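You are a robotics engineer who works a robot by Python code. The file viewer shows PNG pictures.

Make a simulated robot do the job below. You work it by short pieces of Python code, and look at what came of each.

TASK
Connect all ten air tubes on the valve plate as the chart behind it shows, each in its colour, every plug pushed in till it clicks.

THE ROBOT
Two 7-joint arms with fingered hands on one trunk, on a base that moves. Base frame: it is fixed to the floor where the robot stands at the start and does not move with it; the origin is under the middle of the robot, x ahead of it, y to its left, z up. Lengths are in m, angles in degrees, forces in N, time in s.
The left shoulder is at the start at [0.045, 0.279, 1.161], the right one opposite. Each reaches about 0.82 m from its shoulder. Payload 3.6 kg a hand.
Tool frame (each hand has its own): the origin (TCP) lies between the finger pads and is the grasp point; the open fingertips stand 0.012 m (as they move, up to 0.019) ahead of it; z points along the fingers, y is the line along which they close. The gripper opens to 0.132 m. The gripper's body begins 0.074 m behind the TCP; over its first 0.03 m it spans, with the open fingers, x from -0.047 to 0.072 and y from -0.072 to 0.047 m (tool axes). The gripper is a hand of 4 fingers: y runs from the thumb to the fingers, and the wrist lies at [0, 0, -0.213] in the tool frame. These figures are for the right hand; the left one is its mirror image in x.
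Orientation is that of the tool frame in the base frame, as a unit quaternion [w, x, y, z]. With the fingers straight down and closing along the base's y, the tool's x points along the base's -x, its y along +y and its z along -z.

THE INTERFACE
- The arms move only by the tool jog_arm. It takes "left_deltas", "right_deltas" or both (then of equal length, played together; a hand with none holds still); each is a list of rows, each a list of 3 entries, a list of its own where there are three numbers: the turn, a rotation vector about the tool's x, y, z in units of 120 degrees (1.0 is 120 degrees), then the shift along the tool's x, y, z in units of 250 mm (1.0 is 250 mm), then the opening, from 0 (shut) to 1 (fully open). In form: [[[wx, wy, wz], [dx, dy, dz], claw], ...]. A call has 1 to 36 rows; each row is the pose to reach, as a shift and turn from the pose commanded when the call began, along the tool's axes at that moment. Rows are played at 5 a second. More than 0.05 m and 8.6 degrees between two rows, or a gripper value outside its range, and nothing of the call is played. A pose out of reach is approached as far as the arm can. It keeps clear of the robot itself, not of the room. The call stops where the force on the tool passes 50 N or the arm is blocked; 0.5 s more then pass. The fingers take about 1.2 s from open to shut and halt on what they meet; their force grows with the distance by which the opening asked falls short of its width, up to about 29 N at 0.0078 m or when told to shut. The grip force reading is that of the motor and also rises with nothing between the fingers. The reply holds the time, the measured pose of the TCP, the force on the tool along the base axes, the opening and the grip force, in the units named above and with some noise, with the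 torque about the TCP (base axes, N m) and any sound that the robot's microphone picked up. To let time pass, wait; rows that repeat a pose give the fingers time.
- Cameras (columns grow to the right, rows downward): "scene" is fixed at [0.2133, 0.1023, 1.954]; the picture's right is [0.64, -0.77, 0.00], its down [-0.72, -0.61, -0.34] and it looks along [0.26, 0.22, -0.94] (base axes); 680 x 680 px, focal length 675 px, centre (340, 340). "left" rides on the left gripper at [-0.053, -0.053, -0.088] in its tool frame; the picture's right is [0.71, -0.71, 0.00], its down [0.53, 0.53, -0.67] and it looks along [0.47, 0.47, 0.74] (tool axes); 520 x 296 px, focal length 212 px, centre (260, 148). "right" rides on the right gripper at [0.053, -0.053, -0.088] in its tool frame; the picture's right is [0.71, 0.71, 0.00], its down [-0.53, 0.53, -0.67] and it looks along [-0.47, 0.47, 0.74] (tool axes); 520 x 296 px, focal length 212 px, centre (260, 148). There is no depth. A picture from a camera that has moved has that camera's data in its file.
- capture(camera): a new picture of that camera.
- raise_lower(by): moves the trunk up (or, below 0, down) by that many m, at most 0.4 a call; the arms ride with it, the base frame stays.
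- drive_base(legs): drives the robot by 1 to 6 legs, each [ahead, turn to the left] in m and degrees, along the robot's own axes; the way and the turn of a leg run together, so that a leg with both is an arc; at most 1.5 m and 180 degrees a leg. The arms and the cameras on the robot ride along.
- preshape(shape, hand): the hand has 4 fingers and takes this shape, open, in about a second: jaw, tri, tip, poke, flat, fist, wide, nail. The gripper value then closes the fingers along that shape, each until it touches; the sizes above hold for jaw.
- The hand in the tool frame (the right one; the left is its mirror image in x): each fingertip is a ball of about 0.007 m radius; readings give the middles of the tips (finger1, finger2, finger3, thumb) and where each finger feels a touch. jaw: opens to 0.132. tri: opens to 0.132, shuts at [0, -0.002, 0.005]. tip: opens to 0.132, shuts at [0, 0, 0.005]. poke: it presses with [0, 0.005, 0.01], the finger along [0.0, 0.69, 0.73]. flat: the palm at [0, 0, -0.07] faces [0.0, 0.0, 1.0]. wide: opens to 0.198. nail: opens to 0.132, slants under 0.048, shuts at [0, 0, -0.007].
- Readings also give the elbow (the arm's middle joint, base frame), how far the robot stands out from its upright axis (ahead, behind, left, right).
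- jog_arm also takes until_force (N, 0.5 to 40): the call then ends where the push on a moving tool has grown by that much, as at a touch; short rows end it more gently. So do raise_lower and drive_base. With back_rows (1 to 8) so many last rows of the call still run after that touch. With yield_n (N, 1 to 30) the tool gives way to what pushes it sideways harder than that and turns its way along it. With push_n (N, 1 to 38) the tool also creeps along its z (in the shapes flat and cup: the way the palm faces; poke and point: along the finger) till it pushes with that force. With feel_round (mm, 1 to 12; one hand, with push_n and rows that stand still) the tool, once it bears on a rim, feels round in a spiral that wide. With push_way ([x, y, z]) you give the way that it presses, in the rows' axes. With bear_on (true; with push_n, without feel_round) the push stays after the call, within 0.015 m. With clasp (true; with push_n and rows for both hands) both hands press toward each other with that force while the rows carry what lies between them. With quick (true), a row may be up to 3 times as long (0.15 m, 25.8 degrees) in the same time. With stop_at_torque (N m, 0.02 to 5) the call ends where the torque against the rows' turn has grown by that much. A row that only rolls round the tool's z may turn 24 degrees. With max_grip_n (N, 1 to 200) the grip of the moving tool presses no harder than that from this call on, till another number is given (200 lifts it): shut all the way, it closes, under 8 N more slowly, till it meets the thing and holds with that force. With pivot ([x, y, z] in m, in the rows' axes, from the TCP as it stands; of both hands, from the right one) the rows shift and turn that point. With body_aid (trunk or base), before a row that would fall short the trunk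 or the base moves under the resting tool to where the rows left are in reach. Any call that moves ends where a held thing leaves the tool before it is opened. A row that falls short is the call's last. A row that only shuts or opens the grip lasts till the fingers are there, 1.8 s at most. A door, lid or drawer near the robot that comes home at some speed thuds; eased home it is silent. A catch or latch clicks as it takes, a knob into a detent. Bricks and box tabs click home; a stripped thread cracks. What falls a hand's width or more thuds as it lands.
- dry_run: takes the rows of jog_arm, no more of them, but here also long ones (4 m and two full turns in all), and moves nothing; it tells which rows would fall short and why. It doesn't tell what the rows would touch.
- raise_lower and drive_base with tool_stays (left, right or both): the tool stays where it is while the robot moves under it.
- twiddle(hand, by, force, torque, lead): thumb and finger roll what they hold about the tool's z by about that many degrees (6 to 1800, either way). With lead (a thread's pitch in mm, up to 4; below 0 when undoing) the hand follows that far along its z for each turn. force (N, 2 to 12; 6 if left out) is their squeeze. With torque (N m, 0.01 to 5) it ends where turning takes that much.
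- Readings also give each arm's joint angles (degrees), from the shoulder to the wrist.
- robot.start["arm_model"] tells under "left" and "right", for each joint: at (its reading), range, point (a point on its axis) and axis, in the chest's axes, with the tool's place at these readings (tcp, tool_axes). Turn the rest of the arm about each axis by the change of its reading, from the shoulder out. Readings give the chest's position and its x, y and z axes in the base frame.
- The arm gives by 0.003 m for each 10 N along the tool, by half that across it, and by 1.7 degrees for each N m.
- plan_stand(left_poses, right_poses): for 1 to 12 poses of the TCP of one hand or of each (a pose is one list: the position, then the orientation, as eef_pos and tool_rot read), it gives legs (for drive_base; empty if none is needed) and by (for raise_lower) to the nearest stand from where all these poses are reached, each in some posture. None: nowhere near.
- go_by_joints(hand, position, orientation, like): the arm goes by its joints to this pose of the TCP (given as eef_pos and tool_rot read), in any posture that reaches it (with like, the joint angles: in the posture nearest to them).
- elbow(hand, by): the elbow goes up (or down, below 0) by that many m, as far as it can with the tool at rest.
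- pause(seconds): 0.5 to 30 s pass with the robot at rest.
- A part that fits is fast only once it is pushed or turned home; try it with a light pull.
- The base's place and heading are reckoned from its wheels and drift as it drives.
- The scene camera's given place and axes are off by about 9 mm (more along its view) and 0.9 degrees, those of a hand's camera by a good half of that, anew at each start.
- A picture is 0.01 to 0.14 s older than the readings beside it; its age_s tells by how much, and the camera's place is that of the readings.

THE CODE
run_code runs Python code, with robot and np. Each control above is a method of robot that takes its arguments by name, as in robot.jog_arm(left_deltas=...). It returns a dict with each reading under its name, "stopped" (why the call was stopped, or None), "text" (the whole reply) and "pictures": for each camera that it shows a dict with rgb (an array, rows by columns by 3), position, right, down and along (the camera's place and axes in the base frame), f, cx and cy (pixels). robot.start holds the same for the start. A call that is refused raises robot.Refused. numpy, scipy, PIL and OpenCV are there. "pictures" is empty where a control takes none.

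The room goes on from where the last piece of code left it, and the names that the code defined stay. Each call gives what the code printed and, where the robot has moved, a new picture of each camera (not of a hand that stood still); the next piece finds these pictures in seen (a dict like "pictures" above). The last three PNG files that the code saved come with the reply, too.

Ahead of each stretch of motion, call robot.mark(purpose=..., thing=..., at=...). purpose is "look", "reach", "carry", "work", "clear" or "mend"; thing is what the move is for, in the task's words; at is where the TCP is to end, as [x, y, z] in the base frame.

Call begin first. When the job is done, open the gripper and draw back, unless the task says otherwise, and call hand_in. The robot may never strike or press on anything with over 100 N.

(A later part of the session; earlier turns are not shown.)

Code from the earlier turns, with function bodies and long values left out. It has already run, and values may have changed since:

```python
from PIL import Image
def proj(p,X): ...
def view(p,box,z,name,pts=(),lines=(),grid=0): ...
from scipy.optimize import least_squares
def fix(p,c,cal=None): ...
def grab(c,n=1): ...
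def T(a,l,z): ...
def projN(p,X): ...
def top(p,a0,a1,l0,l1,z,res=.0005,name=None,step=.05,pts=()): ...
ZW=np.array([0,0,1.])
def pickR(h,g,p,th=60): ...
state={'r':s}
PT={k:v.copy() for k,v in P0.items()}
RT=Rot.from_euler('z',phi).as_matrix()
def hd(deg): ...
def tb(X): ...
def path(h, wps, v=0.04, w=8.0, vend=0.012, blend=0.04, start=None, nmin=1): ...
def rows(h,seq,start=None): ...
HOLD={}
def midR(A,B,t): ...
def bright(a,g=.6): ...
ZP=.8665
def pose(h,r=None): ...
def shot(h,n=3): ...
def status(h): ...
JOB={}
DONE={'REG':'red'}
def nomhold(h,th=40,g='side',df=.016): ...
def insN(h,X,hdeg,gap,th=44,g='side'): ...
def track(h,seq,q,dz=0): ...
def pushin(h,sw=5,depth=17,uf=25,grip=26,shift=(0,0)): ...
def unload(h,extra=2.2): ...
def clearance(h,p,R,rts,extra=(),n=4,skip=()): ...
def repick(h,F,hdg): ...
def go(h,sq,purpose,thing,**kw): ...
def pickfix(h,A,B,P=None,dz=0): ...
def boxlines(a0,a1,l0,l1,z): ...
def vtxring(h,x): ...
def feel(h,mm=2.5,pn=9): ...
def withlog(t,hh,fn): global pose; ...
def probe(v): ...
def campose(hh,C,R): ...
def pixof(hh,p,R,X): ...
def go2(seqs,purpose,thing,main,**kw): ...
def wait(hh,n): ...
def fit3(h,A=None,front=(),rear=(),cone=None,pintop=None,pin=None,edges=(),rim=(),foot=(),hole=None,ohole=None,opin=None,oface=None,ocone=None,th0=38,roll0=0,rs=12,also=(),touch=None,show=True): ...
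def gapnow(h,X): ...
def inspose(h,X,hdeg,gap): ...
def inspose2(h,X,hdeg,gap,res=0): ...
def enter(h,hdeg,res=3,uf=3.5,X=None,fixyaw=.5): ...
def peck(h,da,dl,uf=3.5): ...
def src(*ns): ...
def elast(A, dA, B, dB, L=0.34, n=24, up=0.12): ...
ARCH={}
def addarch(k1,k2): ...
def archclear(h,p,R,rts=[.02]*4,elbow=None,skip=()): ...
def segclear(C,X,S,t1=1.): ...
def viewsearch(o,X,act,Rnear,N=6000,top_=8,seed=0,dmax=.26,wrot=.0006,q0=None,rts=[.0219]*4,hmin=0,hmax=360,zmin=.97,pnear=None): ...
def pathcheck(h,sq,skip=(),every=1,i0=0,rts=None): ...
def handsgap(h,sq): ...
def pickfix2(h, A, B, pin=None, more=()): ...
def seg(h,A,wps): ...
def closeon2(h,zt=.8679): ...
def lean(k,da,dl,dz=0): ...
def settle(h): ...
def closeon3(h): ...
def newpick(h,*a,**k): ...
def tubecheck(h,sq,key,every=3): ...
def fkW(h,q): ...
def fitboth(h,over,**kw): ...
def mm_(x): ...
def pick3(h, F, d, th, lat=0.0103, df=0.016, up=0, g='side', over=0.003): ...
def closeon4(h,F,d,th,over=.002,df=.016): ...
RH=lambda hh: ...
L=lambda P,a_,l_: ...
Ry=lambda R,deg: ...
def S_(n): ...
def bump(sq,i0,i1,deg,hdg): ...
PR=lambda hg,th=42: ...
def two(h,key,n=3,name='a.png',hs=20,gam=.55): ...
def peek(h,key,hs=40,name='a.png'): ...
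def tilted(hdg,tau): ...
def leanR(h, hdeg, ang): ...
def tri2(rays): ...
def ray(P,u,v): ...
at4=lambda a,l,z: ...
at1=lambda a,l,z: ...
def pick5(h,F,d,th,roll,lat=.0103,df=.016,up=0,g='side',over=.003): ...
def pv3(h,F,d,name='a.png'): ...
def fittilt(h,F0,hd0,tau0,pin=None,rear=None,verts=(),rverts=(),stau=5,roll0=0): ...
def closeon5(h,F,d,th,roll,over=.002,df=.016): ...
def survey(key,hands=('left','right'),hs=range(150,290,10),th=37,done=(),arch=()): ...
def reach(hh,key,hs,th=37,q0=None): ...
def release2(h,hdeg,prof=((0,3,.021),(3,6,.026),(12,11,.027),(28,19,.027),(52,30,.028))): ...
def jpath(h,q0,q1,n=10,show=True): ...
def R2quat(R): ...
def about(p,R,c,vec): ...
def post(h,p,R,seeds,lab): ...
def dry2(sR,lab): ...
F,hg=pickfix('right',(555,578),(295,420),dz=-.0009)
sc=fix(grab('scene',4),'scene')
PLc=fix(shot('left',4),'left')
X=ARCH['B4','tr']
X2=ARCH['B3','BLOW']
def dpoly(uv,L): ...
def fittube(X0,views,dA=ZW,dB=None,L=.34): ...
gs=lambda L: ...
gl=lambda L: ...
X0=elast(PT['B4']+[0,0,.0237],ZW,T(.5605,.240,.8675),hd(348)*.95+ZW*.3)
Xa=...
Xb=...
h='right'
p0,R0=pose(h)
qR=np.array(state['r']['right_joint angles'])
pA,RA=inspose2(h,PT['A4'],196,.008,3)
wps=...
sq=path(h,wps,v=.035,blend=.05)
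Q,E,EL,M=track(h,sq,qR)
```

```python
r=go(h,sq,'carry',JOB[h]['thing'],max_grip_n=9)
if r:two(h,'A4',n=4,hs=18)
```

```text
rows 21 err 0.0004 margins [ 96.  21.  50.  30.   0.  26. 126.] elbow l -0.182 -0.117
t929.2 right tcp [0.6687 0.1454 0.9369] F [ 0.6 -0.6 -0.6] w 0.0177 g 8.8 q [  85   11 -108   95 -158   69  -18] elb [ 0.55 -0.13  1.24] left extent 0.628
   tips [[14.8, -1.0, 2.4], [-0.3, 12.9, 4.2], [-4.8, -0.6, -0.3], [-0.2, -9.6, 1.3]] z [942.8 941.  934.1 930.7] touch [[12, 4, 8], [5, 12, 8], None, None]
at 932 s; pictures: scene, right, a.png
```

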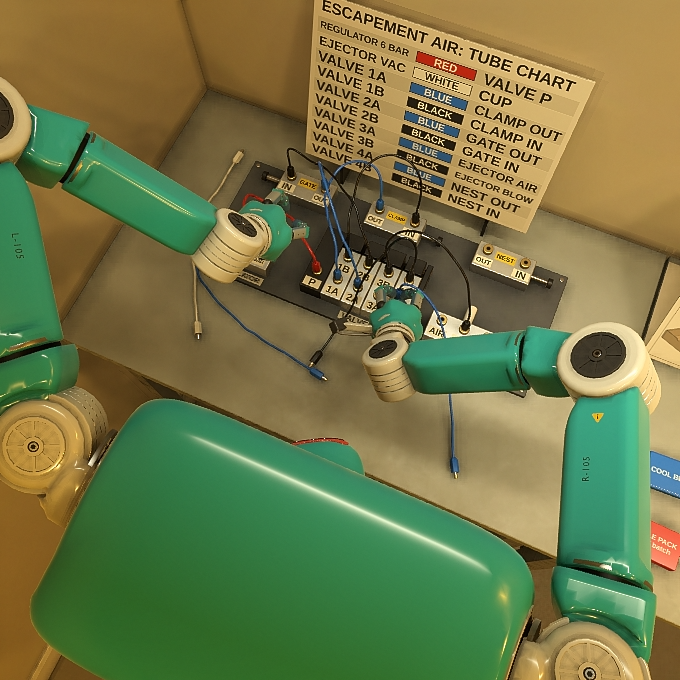

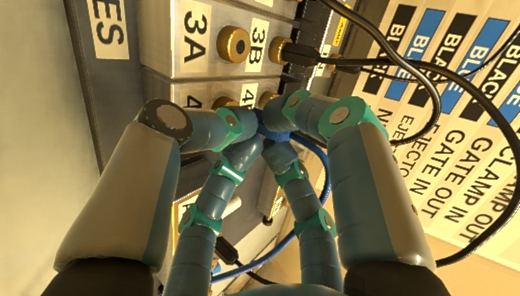

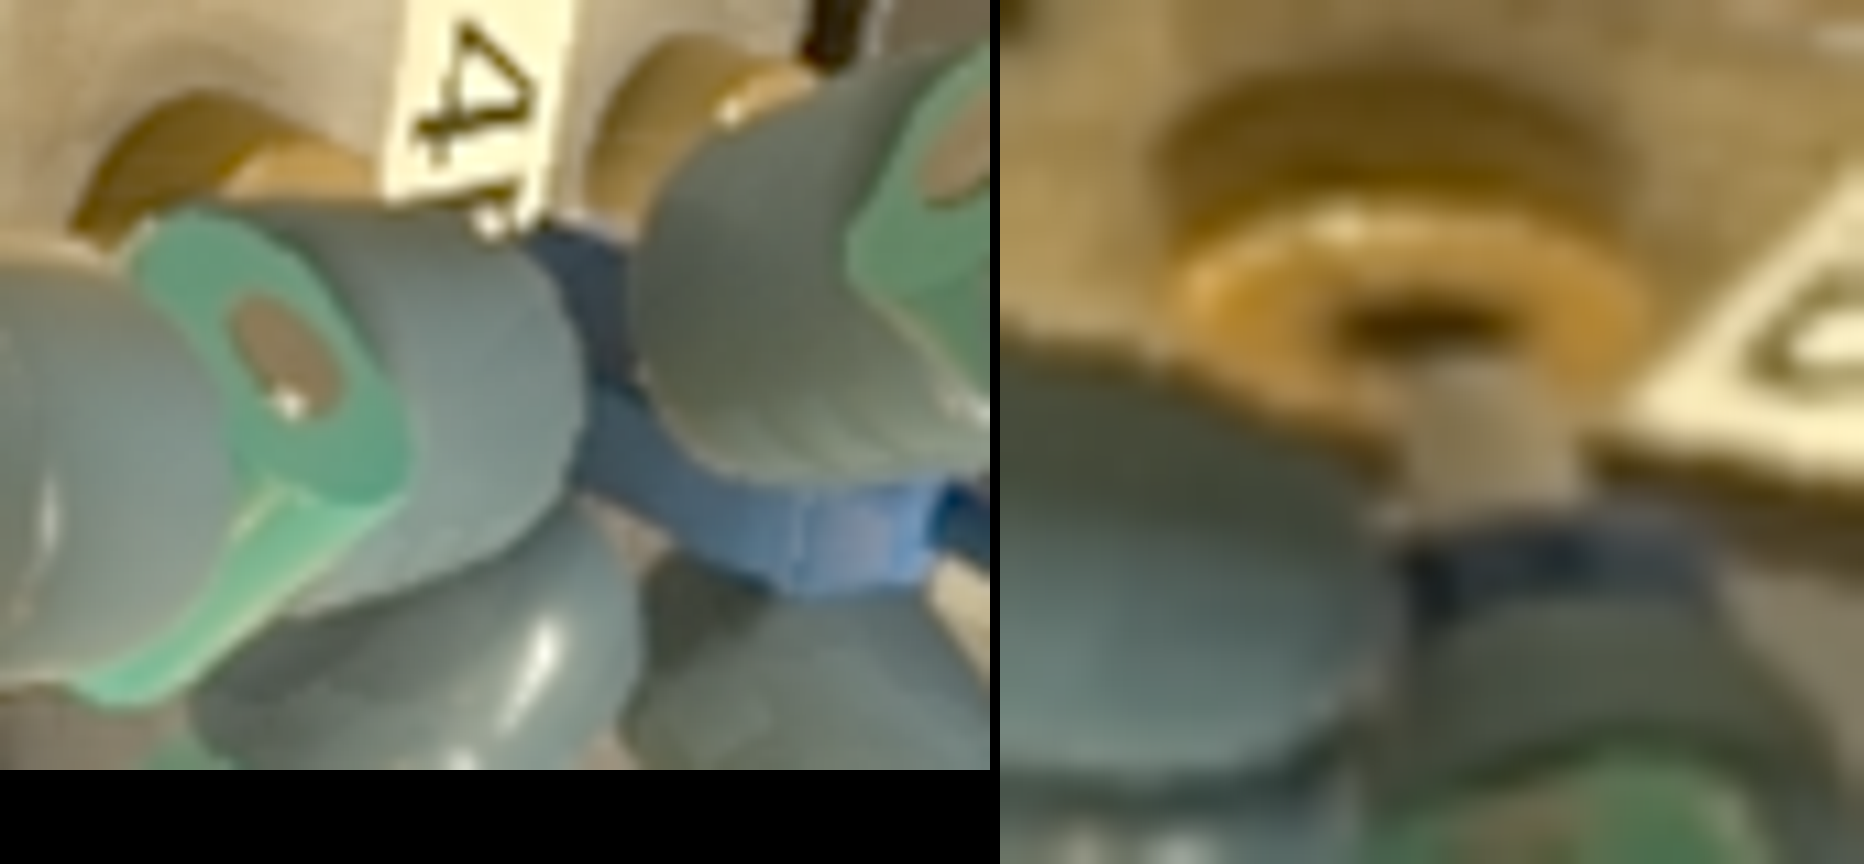

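```python
o=fitboth(h,[(400,548),(570,518),(705,530)],A=(795,595),edges=[(60,(590,490)),(60,(690,545)),(120,(612,384))],front=[(180,(548,222))],rim=[(215,190),(260,148),(310,138),(370,160)],foot=[(75,230),(130,130),(205,92)],ohole=(425,330),opin=(482,425),th0=36)
```

```text
theta 33.1 u 1.7 z 17.1 w -1.2 (tips -0.9) roll 5.8 yaw -5.1 | pinch 16.8 behind the face, 5.5 over the axis socket [-1.4 -1.3  1.8] rms 0.60 max 1.3
pin tip - hole (mm) [-0.7  4.3  5.7] tilt 8.4 top leans [ 0.14 -0.05]
theta 32.8 u 1.7 z 17.2 w -1.3 (tips -0.9) roll 3.6 yaw -5.3 | pinch 16.9 behind the face, 5.7 over the axis socket [-1.3 -1.3  1.8] rms 0.62 max 1.3
pin tip - hole (mm) [-0.8  4.4  5.6] tilt 8.7 top leans [ 0.14 -0.05]
at 932 s; pictures: a.png
```

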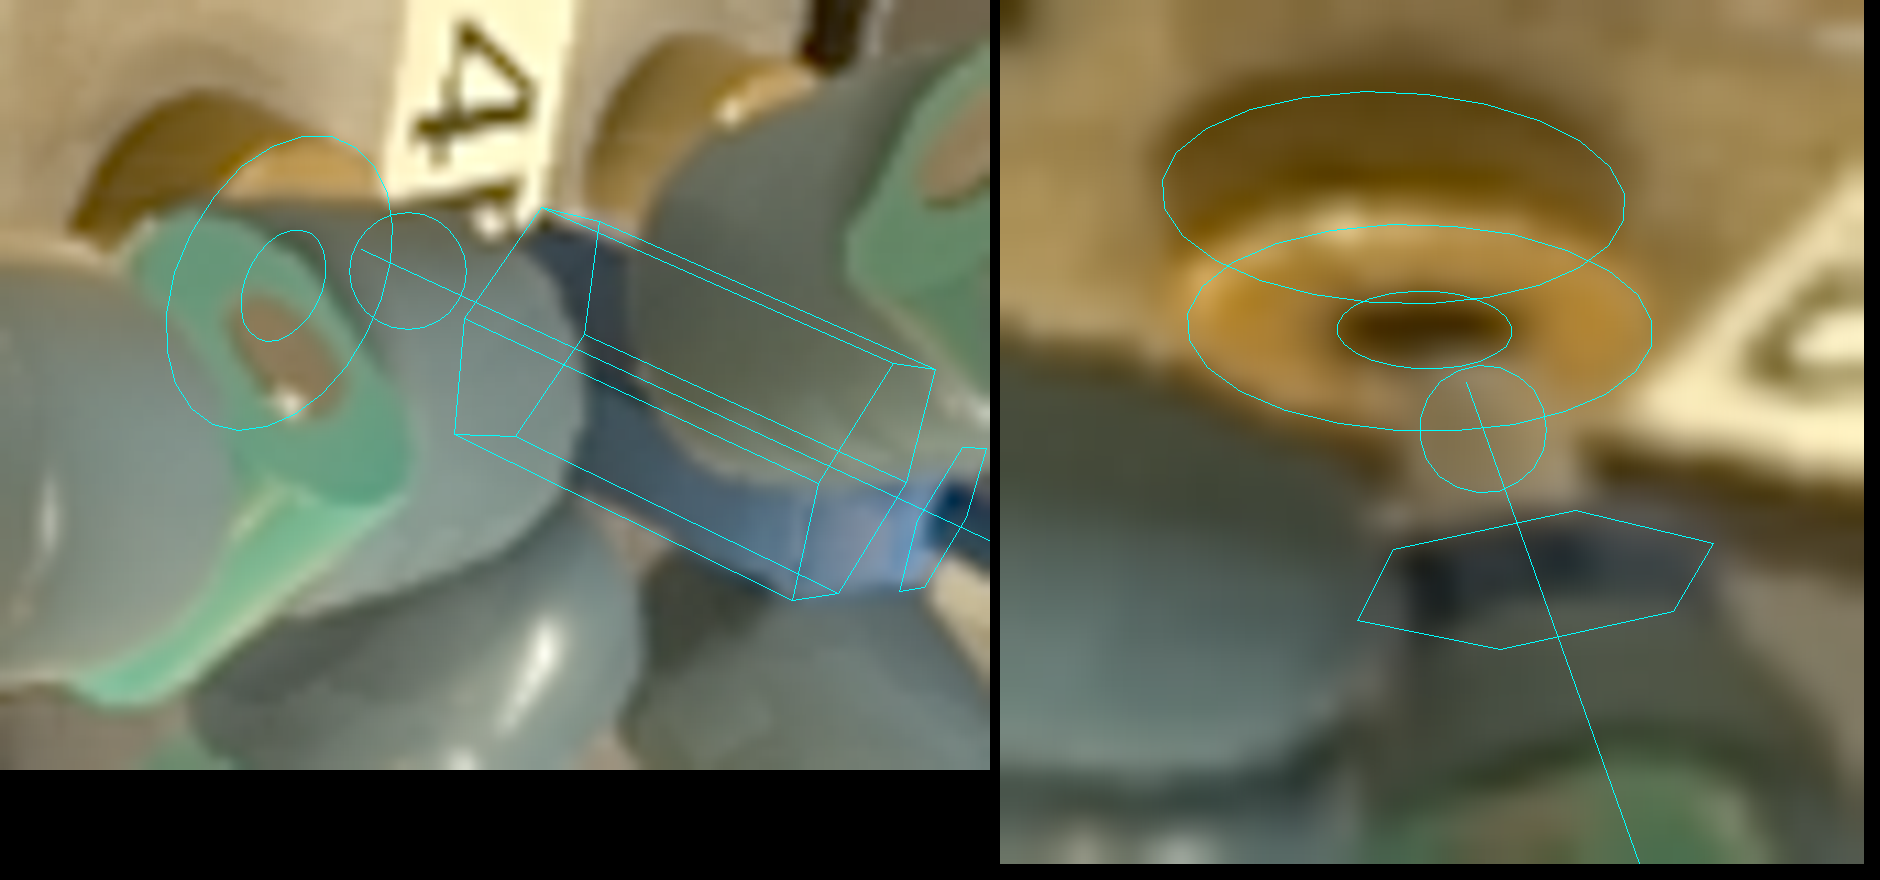

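```python
r=enter(h,196,res=6);peek(h,'A4',18)
p0,R0=pose(h);print(clearance(h,p0-[0,0,.008],R0,[.014,.013,.002,.006],skip=('A4',)))
```

```text
>> stopped in row 7 (right hand): the force on the tool changed by as much as was asked; the commanded pose now lies on the row's line, as far along as the tool got
t933.8 right tcp [0.6687 0.1398 0.9279] F [ 0.3  0.7 -0.2] w 0.0154 g 8.6 q [  84   12 -111   96 -161   67  -19] elb [ 0.55 -0.14  1.24] left extent 0.628
   tips [[13.6, 0.2, 4.6], [-0.1, 12.0, 4.2], [-3.9, -0.4, 0.0], [0.0, -7.5, 2.6]] z [932.2 932.1 925.6 922. ] touch [[12, 3, 8], [5, 11, 10], None, None]
pin tip - hole (mm) [-0.6 -1.  -3.2] tilt 7.0 top leans [ 0.12 -0.02]
[('valve', 6.2, 'f4.1.0'), ('ejector', 15.9, 'f3.2.0'), ('A3', 24.2, 'f1.0.0'), ('B4', 33.1, 'f2.0.0')]
at 935 s; pictures: scene, right, a.png
```

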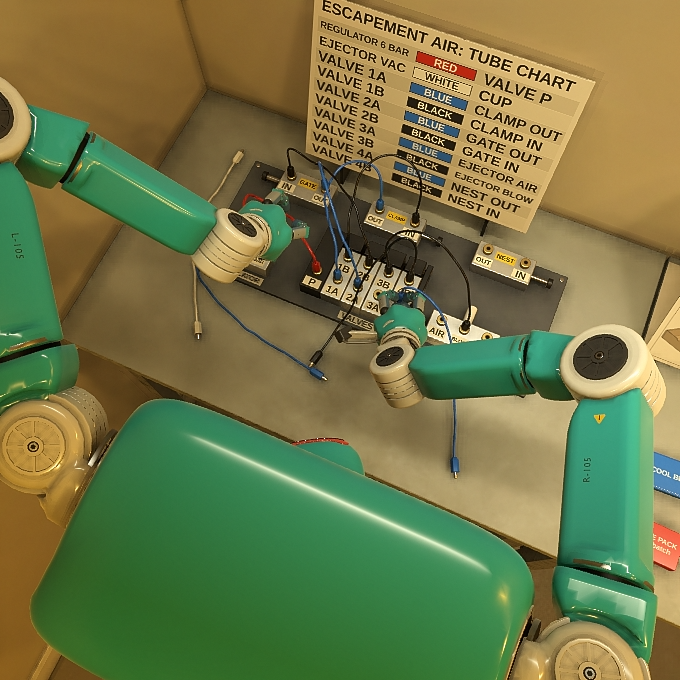

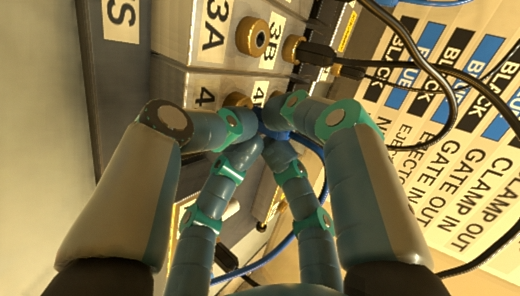

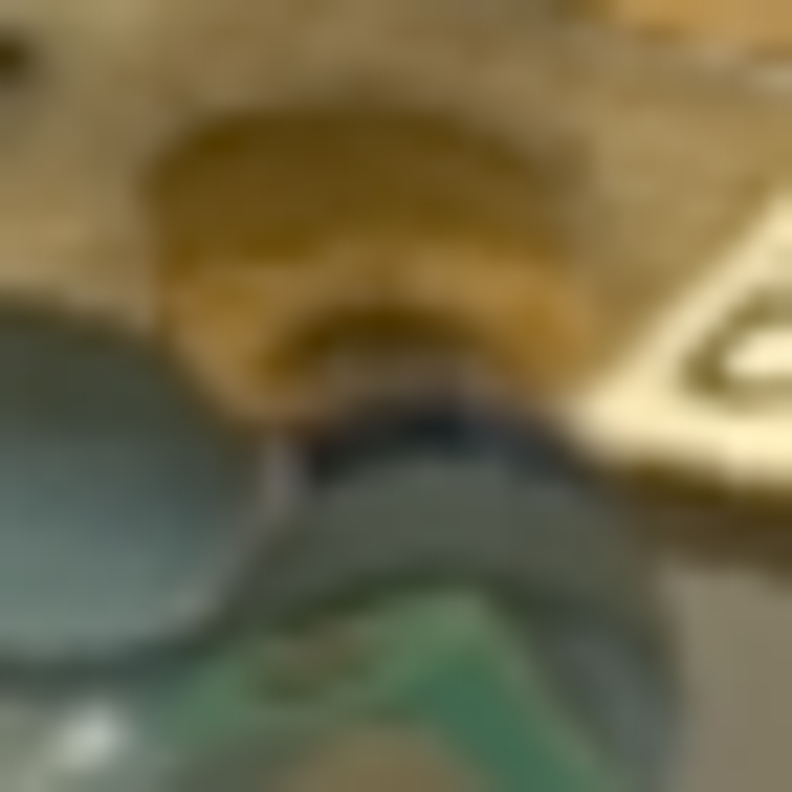

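```python
X0=JOB[h]['X'].copy();Hold0=dict(HOLD[h]);two(h,'A4',n=4,hs=18)
```

```text
at 939 s; pictures: a.png
```

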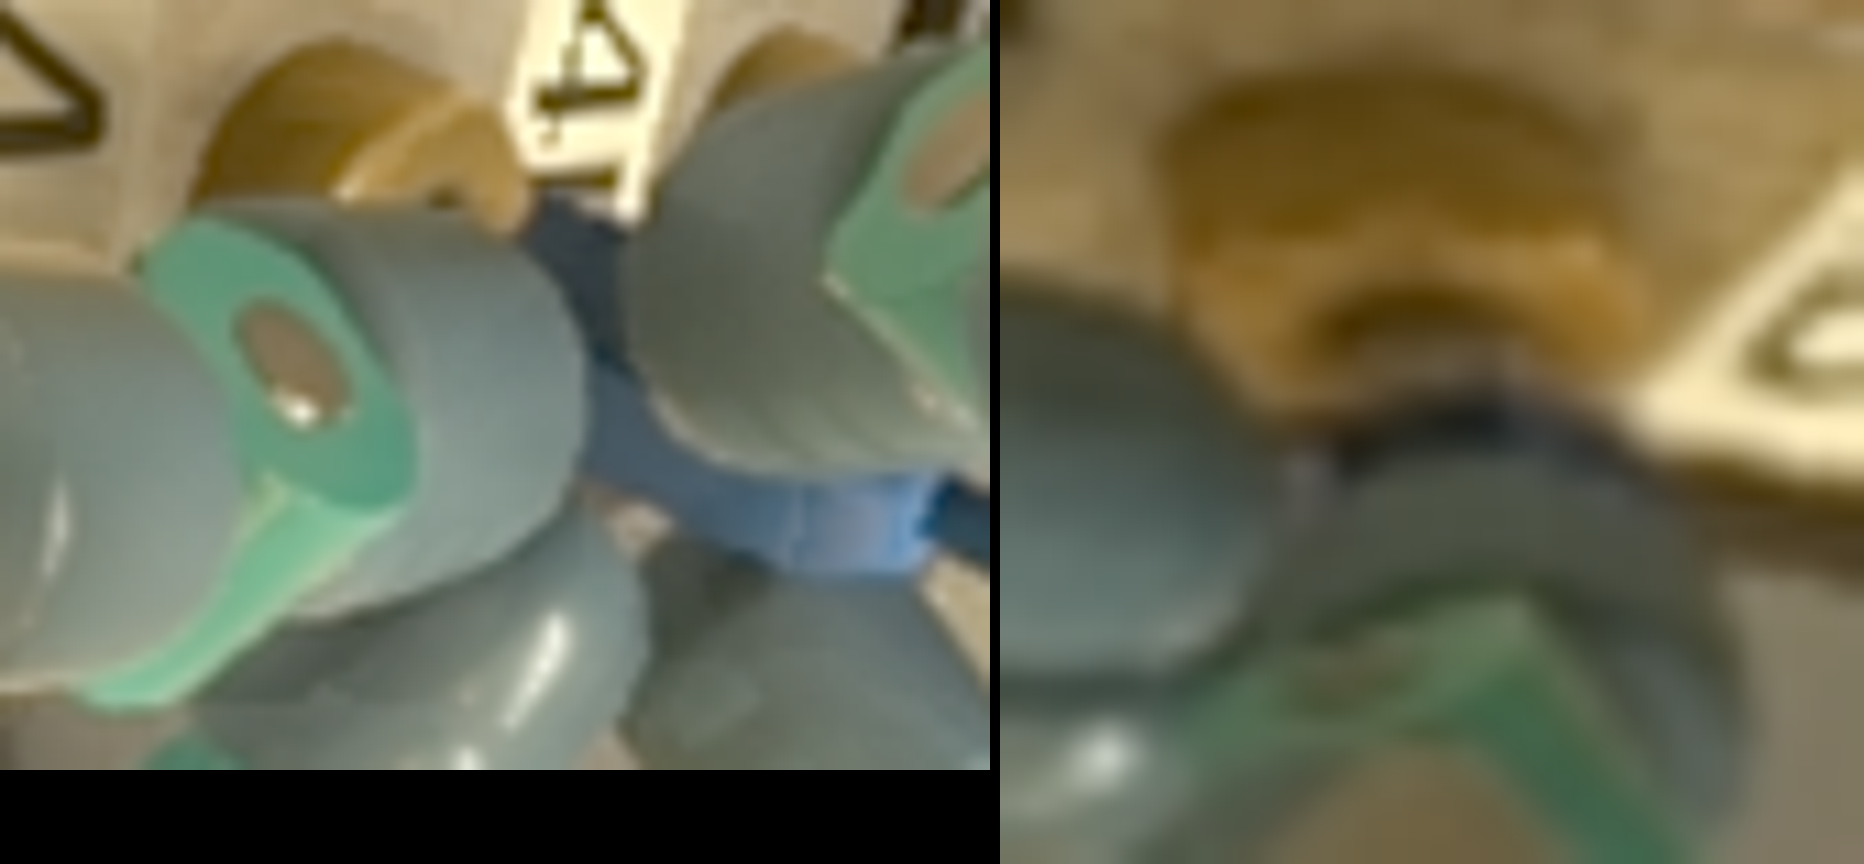

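```python
r=pushin(h,sw=3,depth=16.5)
if 'snap' in str(r.get('heard')):
    DONE['A4']='blue';unload(h)
peek(h,'A4',18)
```

```text
>> heard snap
t942.4 right tcp [0.6682 0.1417 0.9223] F [ 1.5 -2.  16.8] w 0.0151 g 26.3 q [  84   12 -111   94 -160   66  -20] elb [ 0.55 -0.14  1.24] left extent 0.627
   tips [[12.9, 0.4, 4.3], [-0.1, 12.0, 4.2], [-0.3, 0.1, -3.2], [-0.5, -7.4, 1.2]] z [926.3 926.3 924.3 917.1] touch [[12, 3, 9], [4, 12, 9], None, None]
pin tip - hole (mm) [-1.6  0.6 -9.1] tilt 8.3 top leans [ 0.14 -0.01]
t943.5 right tcp [0.6681 0.1415 0.9231] F [2.5 1.2 0.3] w 0.015 g 26.5 q [  84   12 -110   95 -158   65  -21] elb [ 0.55 -0.14  1.24] left extent 0.628
   tips [[12.9, 0.4, 4.3], [-0.1, 12.0, 4.2], [-0.3, 0.1, -3.2], [-0.5, -7.4, 1.2]] z [927.  926.9 925.1 917.9] touch [[12, 3, 9], [5, 10, 10], None, None]
at 945 s; pictures: scene, right, a.png
```

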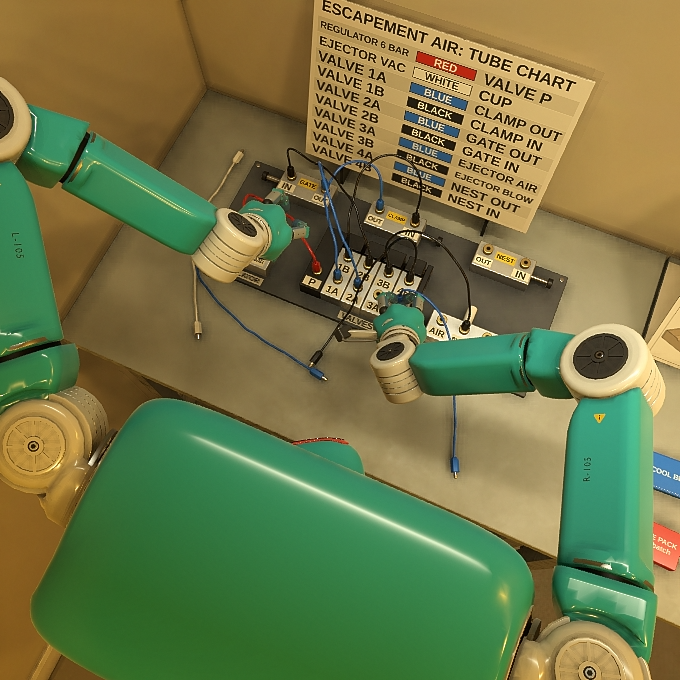

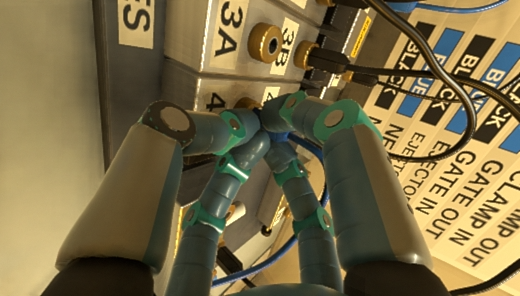

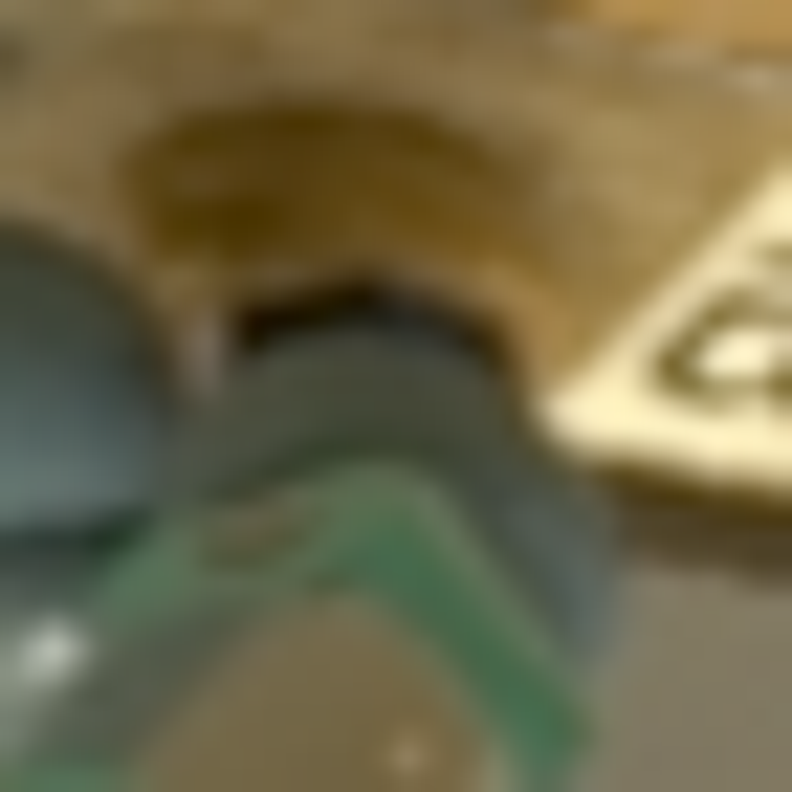

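```python
sc=fix(grab('scene',4),'scene');im=top(sc,.43,.55,-.09,.05,ZP,res=.00015,step=.02);Image.fromarray(bright(im,.8)).save('a.png')
PLc=fix(shot('left',3),'left');print(proj(PLc,T(.47,-.03,.87)))
```

```text
[-492.8854  122.8309]
at 949 s; pictures: a.png
```

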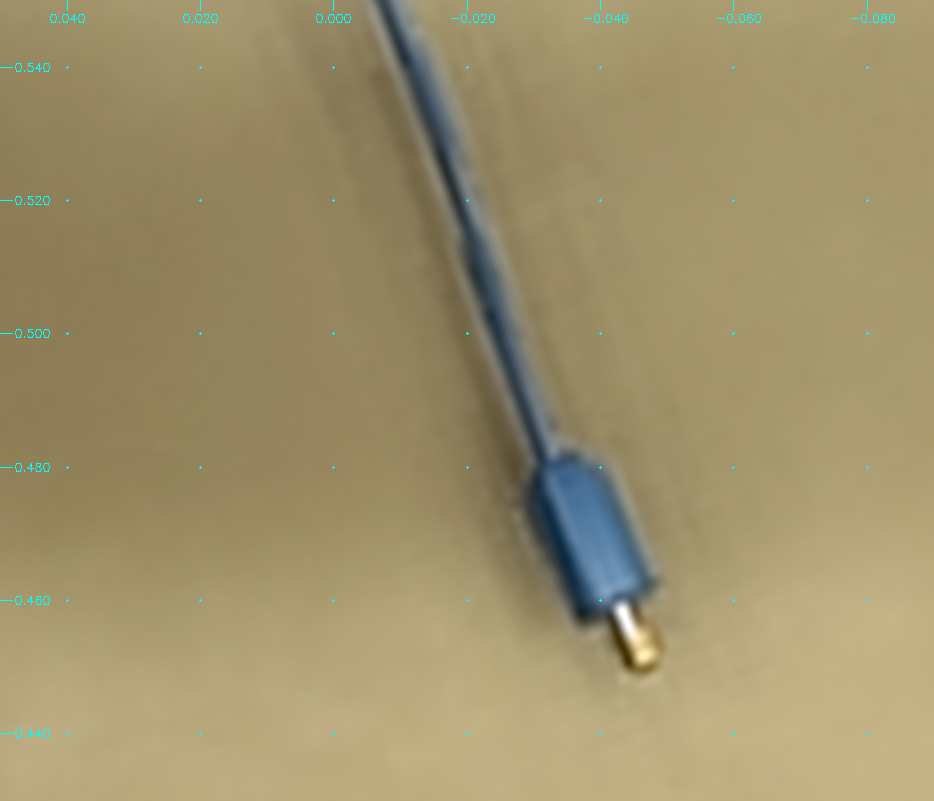

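```python
rr=state['r'];c_=np.array(rr['chest position']);Rc_=np.array(rr['chest axes']).T;qR=np.array(rr['right_joint angles']);qL=np.array(rr['left_joint angles'])
for key in('NO','NI'):
  for hg in(222,230,238):
    p_,R_=insN('right',PT[key],hg,0,41);post('right',p_,R_,[[55,28,-65,70,-125,25,-120]],'%s %d'%(key,hg))
    print('    ',clearance('right',p_-[0,0,.008],R_,[.013,.013,.002,.006],n=2,skip=(key,)),archclear('right',p_,R_,[.013,.013,.002,.006])[:1])
addarch('A4','NO')
Rs=[pose('left')[1]]+[pickR('left','side',hd(a_),t_) for a_ in(70,100,130) for t_ in(-30,-10,10)]
act=insN('right',PT['NO'],228,.008,41)
cvNO=viewsearch('left',PT['NO'],act,Rs,N=16000,hmin=80,hmax=150,q0=qL,pnear=T(.70,.27,1.09),dmax=.37,seed=7,top_=8,wrot=.0005)
ARCH.pop(('A4','NO'))
```

```text
NO 222 [53, 28, -60, 70, -128, 33, -125] z1.13 m35 | [67, 32, -86, 71, -127, 20, -102] z1.19 m37 | [81, 30, -110, 71, -154, 9, -55] z1.25 m10
     [('nest', 7.7, 'f4.1.0'), ('NI', 14.1, 'f3.2.0')] [('B3-BLOW', 5, 'cam')]
NO 230 [53, 28, -58, 66, -110, 33, -148] z1.13 m24 | [67, 32, -86, 66, -94, 17, -140] z1.19 m32 | [80, 31, -110, 66, -49, 3, -165] z1.24 m6
     [('nest', 7.7, 'f4.1.0'), ('NI', 8.8, 'f3.2.0')] [('B3-BLOW', 10, 'cam')]
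NO 238 [54, 26, -56, 59, -94, 37, -171] z1.13 m1 | [67, 31, -85, 59, -63, 22, -177] z1.19 m-5 | [77, 30, -105, 59, -20, 14, -204] z1.23 m-31
     [('NI', 6.2, 'f3.2.0'), ('nest', 7.7, 'f4.1.0')] [('B3-BLOW', 22, 'cam')]
NI 222 [49, 36, -57, 74, -119, 32, -135] z1.13 m37 | [61, 41, -80, 74, -115, 20, -121] z1.18 m48 | [77, 40, -108, 74, -145, 6, -70] z1.25 m19
     [('nest', 7.7, 'f4.1.0'), ('plate', 41.1, 'f4.1.0')] [('B3-BLOW', 48, 'cam')]
NI 230 [50, 35, -55, 68, -101, 34, -159] z1.13 m13 | [63, 41, -82, 69, -80, 18, -158] z1.19 m13 | [75, 40, -104, 69, -33, 8, -189] z1.24 m-16
     [('nest', 7.6, 'f4.1.0'), ('plate', 41.1, 'f4.1.0')] [('B3-BLOW', 63, 'cam')]
NI 238 no 0.026
     [('nest', 7.6, 'f4.1.0'), ('plate', 41.1, 'f4.1.0')] [('B3-BLOW', 78, 'cam')]
0 cost 0.258 az 130 el 46 d 0.231 rot 14 [46. 41.] tcp [0.841 0.135 1.064] z [ 0.77  0.15 -0.62] ('chart', 20.3, 'f3.1.0') ('B3-BLOW', 22, 'cam') [ 100   16 -108   71 -127   63 -160] [0.55 0.33 1.33]
1 cost 0.318 az 136 el 40 d 0.275 rot 20 [64. 40.] tcp [0.792 0.153 1.089] z [ 0.85  0.11 -0.51] ('chart', 70.9, 'f3.0.0') ('B3-BLOW', 12, 'f1.1.8') [ 103   23 -109   93 -140   72 -145] [0.55 0.36 1.36]
2 cost 0.357 az 138 el 32 d 0.300 rot 21 [108.  33.] tcp [0.759 0.189 1.069] z [ 0.77  0.   -0.63] ('chart', 102.8, 'f3.0.0') ('B3-BLOW', 13, 'f1.0.8') [ 103   34 -111  106 -140   64 -126] [0.54 0.42 1.37]
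3 cost 0.370 az 137 el 41 d 0.291 rot 58 [456.  63.] tcp [0.775 0.139 1.104] z [ 0.37 -0.93 -0.04] ('chart', 78.6, 'f3.1.0') ('REG-P', 17, 'palm') [  86   43 -114   82 -105  -41 -122] [0.53 0.49 1.3 ]
4 cost 0.397 az 138 el 37 d 0.333 rot 18 [90. 66.] tcp [0.75  0.211 1.089] z [ 0.67  0.15 -0.73] ('chart', 109.2, 'f3.1.0') ('B1-CI', 41, 'f4.0.0') [ 108   34 -111  103 -121   66 -137] [0.54 0.41 1.4 ]
5 cost 0.410 az 140 el 40 d 0.324 rot 31 [ 62. 168.] tcp [0.749 0.219 1.072] z [ 0.4   0.49 -0.77] ('chart', 105.2, 'f3.1.0') ('B1-CI', 29, 'f3.0.0') [ 106   21 -109   80  -99   83 -159] [0.55 0.34 1.37]
6 cost 0.420 az 134 el 30 d 0.326 rot 11 [172.  82.] tcp [0.741 0.194 1.056] z [ 0.68 -0.13 -0.73] ('B3', 100.4, 'f1.0.8') ('B3-BLOW', 18, 'f2.0.0') [ 103   40 -113  109 -138   52 -142] [0.54 0.45 1.38]
7 cost 0.435 az 140 el 49 d 0.342 rot 28 [69. 35.] tcp [0.687 0.219 1.061] z [-0.16 -0.31 -0.94] ('A2', 114.2, 'f3.0.0') ('A2-GO', 37, 'f2.1.0') [ 101   44 -109   83  -45   58 -128] [0.53 0.47 1.38]
1021 candidates {'chart': 549, 'B3-BLOW': 59, 'A4-NO': 14, 'B1-CI': 86, 'CO': 1, 'CI': 5, 'B2': 6, 'B4-tr': 18, 'B1': 2, 'B3': 2, 'A1-CO': 37, 'B2-GI': 7, 'A2-GO': 27, 'ik': 46, 'REG-P': 4, 'A2': 3, 'B4': 1, 'A4': 1}
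at 949 s; pictures: none, as the robot has not moved
```

```python
import time
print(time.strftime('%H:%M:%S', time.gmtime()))
status()
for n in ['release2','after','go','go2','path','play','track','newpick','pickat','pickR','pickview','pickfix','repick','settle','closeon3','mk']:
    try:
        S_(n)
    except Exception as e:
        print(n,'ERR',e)
```

```text
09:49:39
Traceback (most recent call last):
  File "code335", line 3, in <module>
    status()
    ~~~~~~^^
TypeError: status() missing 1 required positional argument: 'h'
at 949 s; pictures: none, as the robot has not moved
```

```python
status('right'); status('left')
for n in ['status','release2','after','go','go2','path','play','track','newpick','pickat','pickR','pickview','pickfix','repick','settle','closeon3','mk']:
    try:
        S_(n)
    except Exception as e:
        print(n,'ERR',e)
```

```text
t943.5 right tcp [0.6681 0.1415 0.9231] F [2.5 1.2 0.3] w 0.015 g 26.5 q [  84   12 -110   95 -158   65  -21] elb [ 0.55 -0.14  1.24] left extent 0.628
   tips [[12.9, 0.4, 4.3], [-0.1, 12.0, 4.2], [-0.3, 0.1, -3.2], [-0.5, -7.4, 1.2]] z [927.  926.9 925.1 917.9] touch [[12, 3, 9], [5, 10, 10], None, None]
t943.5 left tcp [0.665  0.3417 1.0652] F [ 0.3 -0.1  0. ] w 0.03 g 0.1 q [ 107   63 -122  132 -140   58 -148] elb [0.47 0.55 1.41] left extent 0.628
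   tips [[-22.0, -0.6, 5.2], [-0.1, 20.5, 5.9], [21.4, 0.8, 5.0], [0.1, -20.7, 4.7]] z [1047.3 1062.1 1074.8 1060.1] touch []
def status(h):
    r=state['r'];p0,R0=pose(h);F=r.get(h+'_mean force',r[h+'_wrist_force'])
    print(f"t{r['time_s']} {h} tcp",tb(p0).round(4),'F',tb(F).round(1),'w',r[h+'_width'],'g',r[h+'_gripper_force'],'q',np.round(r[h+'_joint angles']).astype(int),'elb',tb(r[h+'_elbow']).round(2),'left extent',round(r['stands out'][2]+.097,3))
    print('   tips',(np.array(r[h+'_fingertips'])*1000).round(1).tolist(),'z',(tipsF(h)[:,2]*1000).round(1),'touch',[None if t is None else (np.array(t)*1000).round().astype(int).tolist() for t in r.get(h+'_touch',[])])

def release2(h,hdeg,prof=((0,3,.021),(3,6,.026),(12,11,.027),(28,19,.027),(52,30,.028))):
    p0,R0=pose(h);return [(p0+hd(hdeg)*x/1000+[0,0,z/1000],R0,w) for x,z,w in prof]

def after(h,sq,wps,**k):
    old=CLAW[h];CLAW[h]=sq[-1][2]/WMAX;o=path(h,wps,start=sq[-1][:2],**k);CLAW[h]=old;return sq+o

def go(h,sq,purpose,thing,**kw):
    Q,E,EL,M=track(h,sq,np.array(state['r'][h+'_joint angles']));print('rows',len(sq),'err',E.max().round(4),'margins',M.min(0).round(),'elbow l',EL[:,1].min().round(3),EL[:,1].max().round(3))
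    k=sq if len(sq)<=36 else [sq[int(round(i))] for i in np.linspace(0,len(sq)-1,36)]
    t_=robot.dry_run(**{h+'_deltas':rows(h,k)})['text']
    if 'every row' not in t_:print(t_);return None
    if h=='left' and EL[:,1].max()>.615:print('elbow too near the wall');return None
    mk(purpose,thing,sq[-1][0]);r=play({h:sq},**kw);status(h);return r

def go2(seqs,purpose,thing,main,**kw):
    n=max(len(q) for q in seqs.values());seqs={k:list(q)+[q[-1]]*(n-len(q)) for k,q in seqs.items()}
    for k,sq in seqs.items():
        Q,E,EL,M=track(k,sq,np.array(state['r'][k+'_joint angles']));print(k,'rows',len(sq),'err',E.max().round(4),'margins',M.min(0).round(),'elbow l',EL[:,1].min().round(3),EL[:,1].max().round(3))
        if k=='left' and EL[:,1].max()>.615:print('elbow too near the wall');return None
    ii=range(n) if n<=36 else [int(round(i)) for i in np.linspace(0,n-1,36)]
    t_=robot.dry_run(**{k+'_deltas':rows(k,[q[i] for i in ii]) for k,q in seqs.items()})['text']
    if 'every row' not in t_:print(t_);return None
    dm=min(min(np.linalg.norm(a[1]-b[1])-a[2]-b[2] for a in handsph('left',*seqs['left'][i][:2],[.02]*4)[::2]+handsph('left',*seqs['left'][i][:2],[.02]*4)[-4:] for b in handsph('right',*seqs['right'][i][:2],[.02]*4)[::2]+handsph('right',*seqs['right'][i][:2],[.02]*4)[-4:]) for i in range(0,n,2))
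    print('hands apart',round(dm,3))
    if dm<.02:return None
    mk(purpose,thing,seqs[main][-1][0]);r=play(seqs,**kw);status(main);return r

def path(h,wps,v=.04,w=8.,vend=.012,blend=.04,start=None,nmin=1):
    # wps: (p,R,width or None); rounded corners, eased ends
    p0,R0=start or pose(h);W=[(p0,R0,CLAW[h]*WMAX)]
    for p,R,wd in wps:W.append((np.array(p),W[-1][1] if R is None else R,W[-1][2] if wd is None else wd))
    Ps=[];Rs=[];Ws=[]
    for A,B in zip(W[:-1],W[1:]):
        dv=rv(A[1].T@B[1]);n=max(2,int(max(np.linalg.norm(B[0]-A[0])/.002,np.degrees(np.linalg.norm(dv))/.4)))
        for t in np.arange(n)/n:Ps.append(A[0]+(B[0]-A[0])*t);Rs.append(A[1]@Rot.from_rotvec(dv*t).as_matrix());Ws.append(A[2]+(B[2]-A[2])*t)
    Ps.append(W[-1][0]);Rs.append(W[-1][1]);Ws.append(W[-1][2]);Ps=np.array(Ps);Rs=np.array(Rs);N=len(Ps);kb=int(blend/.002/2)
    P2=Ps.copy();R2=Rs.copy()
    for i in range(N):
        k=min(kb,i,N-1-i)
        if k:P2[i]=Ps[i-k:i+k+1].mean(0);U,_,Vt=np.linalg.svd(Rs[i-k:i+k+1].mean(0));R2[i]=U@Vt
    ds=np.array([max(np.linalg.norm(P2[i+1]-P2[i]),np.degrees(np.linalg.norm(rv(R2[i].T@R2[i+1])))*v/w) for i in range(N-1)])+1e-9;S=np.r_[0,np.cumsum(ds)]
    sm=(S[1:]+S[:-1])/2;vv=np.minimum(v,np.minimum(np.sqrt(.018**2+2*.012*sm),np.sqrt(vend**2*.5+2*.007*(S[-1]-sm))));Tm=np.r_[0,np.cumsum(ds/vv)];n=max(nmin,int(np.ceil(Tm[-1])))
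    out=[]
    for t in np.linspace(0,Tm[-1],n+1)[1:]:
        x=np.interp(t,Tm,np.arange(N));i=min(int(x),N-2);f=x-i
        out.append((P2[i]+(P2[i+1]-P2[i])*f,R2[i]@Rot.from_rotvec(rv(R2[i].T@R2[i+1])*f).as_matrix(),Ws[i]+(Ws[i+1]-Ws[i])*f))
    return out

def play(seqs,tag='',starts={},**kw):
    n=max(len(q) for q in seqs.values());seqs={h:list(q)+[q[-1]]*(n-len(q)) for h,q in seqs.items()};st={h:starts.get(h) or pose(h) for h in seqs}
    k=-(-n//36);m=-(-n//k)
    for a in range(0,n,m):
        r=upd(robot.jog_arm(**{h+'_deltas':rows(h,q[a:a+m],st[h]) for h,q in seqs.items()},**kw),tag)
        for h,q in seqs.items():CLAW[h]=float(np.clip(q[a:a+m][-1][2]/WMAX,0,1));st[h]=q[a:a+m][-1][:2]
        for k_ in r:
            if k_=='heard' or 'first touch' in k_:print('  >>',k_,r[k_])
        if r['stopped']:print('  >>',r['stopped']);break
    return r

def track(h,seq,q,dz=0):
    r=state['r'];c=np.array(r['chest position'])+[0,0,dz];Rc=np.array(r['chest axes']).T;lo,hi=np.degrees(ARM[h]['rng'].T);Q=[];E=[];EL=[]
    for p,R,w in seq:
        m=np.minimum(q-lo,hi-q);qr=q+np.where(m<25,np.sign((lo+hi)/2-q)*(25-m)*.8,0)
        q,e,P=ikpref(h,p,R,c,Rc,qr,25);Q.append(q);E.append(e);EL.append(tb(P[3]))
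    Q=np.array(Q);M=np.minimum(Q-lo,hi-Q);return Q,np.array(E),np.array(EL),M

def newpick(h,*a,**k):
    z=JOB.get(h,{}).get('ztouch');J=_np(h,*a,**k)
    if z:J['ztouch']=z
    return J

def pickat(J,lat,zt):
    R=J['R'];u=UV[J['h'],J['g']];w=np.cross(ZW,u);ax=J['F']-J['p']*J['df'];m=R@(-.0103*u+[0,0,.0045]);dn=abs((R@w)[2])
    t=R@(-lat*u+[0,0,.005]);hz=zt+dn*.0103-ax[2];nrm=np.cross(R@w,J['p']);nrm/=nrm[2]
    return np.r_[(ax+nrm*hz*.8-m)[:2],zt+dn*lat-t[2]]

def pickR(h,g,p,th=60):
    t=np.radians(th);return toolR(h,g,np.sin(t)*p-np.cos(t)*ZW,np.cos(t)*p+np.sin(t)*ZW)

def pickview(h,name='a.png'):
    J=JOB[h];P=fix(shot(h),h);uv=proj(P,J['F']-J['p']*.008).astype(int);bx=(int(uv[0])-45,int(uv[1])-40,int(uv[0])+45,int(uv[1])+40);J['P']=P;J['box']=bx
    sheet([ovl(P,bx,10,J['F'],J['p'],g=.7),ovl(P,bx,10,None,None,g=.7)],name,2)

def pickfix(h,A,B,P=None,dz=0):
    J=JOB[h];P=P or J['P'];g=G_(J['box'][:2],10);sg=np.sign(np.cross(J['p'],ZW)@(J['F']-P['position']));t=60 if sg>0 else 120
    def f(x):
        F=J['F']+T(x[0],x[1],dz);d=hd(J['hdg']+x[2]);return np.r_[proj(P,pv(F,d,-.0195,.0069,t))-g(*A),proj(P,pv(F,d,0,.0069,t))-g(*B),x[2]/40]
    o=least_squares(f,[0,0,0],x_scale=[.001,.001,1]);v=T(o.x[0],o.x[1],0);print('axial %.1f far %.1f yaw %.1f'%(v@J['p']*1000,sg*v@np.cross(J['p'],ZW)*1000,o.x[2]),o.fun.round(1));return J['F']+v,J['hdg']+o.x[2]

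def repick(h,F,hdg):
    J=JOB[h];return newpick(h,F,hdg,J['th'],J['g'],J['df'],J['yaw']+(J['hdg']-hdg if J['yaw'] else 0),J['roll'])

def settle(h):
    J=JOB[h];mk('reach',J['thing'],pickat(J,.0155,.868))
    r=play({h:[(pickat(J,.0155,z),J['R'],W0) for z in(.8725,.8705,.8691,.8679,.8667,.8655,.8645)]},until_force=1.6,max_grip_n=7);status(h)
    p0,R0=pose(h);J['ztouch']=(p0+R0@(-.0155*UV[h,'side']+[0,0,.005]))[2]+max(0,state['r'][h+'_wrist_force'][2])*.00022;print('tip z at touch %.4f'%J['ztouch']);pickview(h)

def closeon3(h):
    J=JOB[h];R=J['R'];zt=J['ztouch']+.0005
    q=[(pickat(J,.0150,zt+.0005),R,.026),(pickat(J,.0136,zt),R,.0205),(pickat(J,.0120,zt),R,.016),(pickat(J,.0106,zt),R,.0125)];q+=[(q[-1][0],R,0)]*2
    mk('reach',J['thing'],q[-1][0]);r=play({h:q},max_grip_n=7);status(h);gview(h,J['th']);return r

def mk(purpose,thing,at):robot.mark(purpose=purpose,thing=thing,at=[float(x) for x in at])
at 949 s; pictures: none, as the robot has not moved
```

```python
sc=fix(grab('scene',3),'scene')
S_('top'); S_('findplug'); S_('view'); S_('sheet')
print(ARCH.keys(), DONE)
print({k:tb(v).round(3).tolist() for k,v in PT.items()})
print([(tb(p).round(3)) for p,R in cvNO])
Image.fromarray(bright(np.asarray(sc['rgb']),.8)).resize((1360,1360),Image.LANCZOS).save('b.png')
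```

```text
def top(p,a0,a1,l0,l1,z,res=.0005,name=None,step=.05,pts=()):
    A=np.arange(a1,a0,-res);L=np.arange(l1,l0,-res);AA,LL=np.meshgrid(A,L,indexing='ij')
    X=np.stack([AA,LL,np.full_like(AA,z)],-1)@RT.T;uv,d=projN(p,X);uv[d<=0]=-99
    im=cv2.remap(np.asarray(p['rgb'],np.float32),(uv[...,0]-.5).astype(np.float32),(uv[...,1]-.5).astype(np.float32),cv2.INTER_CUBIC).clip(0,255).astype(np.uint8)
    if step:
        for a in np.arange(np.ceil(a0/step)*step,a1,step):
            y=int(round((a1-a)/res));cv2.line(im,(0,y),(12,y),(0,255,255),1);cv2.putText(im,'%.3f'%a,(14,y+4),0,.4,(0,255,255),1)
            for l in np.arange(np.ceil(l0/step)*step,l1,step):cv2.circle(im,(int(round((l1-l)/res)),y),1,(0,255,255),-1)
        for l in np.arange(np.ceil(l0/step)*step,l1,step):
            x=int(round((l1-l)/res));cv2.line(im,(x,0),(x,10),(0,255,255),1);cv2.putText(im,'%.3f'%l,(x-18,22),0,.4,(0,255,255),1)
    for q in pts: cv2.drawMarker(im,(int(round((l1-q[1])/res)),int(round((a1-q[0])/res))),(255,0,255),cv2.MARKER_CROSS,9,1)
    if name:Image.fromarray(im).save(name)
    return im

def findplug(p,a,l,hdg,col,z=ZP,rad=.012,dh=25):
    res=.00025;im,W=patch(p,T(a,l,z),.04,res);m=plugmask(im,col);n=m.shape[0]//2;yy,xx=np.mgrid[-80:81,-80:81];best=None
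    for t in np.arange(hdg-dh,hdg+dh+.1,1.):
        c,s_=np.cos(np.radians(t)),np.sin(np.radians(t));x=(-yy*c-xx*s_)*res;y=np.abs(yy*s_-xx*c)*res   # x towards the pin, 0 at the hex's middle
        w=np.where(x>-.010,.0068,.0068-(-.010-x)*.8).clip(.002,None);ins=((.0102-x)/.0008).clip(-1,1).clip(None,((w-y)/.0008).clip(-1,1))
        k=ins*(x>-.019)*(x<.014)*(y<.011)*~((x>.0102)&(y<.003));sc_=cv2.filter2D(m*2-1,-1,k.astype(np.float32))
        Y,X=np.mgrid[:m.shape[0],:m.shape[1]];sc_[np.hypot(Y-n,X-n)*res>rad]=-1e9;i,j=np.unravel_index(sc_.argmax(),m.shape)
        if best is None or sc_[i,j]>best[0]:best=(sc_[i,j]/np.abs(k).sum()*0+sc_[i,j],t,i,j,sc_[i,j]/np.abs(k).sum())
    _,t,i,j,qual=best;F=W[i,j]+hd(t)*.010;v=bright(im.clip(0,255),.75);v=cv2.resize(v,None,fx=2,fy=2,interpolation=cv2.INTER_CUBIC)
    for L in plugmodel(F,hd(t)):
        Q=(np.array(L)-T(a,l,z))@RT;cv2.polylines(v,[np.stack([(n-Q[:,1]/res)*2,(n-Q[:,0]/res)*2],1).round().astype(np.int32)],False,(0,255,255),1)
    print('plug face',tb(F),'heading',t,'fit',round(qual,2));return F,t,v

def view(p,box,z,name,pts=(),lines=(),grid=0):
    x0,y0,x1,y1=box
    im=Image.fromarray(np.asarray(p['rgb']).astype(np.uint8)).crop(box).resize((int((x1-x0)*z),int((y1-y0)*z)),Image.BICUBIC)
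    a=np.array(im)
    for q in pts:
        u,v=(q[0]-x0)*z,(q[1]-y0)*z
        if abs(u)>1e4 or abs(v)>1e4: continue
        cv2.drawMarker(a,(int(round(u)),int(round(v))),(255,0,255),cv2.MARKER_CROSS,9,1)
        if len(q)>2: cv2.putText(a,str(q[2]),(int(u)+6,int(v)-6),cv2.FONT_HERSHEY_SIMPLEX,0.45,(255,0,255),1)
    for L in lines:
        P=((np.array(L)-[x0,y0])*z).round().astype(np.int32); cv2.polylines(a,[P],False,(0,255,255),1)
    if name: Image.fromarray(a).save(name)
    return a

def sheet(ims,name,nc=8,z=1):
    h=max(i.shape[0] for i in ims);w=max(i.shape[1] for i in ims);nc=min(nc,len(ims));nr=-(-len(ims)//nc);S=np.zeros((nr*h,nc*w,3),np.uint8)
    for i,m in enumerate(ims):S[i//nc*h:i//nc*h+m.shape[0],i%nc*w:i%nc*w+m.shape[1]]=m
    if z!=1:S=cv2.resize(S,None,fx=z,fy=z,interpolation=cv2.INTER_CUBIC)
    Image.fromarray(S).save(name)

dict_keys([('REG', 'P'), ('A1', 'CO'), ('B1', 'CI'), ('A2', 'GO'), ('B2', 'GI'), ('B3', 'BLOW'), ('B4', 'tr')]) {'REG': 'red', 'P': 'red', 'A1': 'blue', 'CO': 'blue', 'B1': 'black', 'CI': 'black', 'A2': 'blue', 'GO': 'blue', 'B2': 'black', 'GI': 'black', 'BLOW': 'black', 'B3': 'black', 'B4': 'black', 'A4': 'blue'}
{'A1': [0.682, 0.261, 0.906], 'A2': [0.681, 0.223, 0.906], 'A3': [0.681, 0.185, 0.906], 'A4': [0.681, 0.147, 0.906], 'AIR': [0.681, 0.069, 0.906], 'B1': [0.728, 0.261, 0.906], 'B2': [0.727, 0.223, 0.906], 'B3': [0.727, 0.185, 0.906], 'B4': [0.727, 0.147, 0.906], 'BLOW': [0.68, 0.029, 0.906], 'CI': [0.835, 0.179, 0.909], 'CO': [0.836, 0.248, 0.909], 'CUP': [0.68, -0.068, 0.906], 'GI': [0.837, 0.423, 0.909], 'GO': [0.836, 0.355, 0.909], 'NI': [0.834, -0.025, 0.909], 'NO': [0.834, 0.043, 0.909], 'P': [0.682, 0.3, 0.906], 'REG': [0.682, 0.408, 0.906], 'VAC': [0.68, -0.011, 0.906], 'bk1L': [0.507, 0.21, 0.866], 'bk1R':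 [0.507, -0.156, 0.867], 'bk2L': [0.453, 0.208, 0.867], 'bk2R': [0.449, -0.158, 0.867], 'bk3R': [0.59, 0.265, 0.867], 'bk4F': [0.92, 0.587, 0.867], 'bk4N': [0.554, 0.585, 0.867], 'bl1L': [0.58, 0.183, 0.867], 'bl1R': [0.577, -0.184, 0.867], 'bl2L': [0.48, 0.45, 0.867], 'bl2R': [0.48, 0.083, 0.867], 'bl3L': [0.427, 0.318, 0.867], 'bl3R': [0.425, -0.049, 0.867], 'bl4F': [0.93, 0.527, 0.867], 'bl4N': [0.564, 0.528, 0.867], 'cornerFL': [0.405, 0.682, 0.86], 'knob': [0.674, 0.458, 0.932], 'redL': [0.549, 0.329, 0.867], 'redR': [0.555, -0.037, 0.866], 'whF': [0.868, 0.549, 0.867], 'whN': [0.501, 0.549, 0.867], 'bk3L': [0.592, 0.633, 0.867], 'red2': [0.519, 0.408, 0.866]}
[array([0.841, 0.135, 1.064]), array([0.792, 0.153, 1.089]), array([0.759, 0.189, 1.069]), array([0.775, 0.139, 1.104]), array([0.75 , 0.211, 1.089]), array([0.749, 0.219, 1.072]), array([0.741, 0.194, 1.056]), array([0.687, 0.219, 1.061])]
at 952 s; pictures: b.png
```

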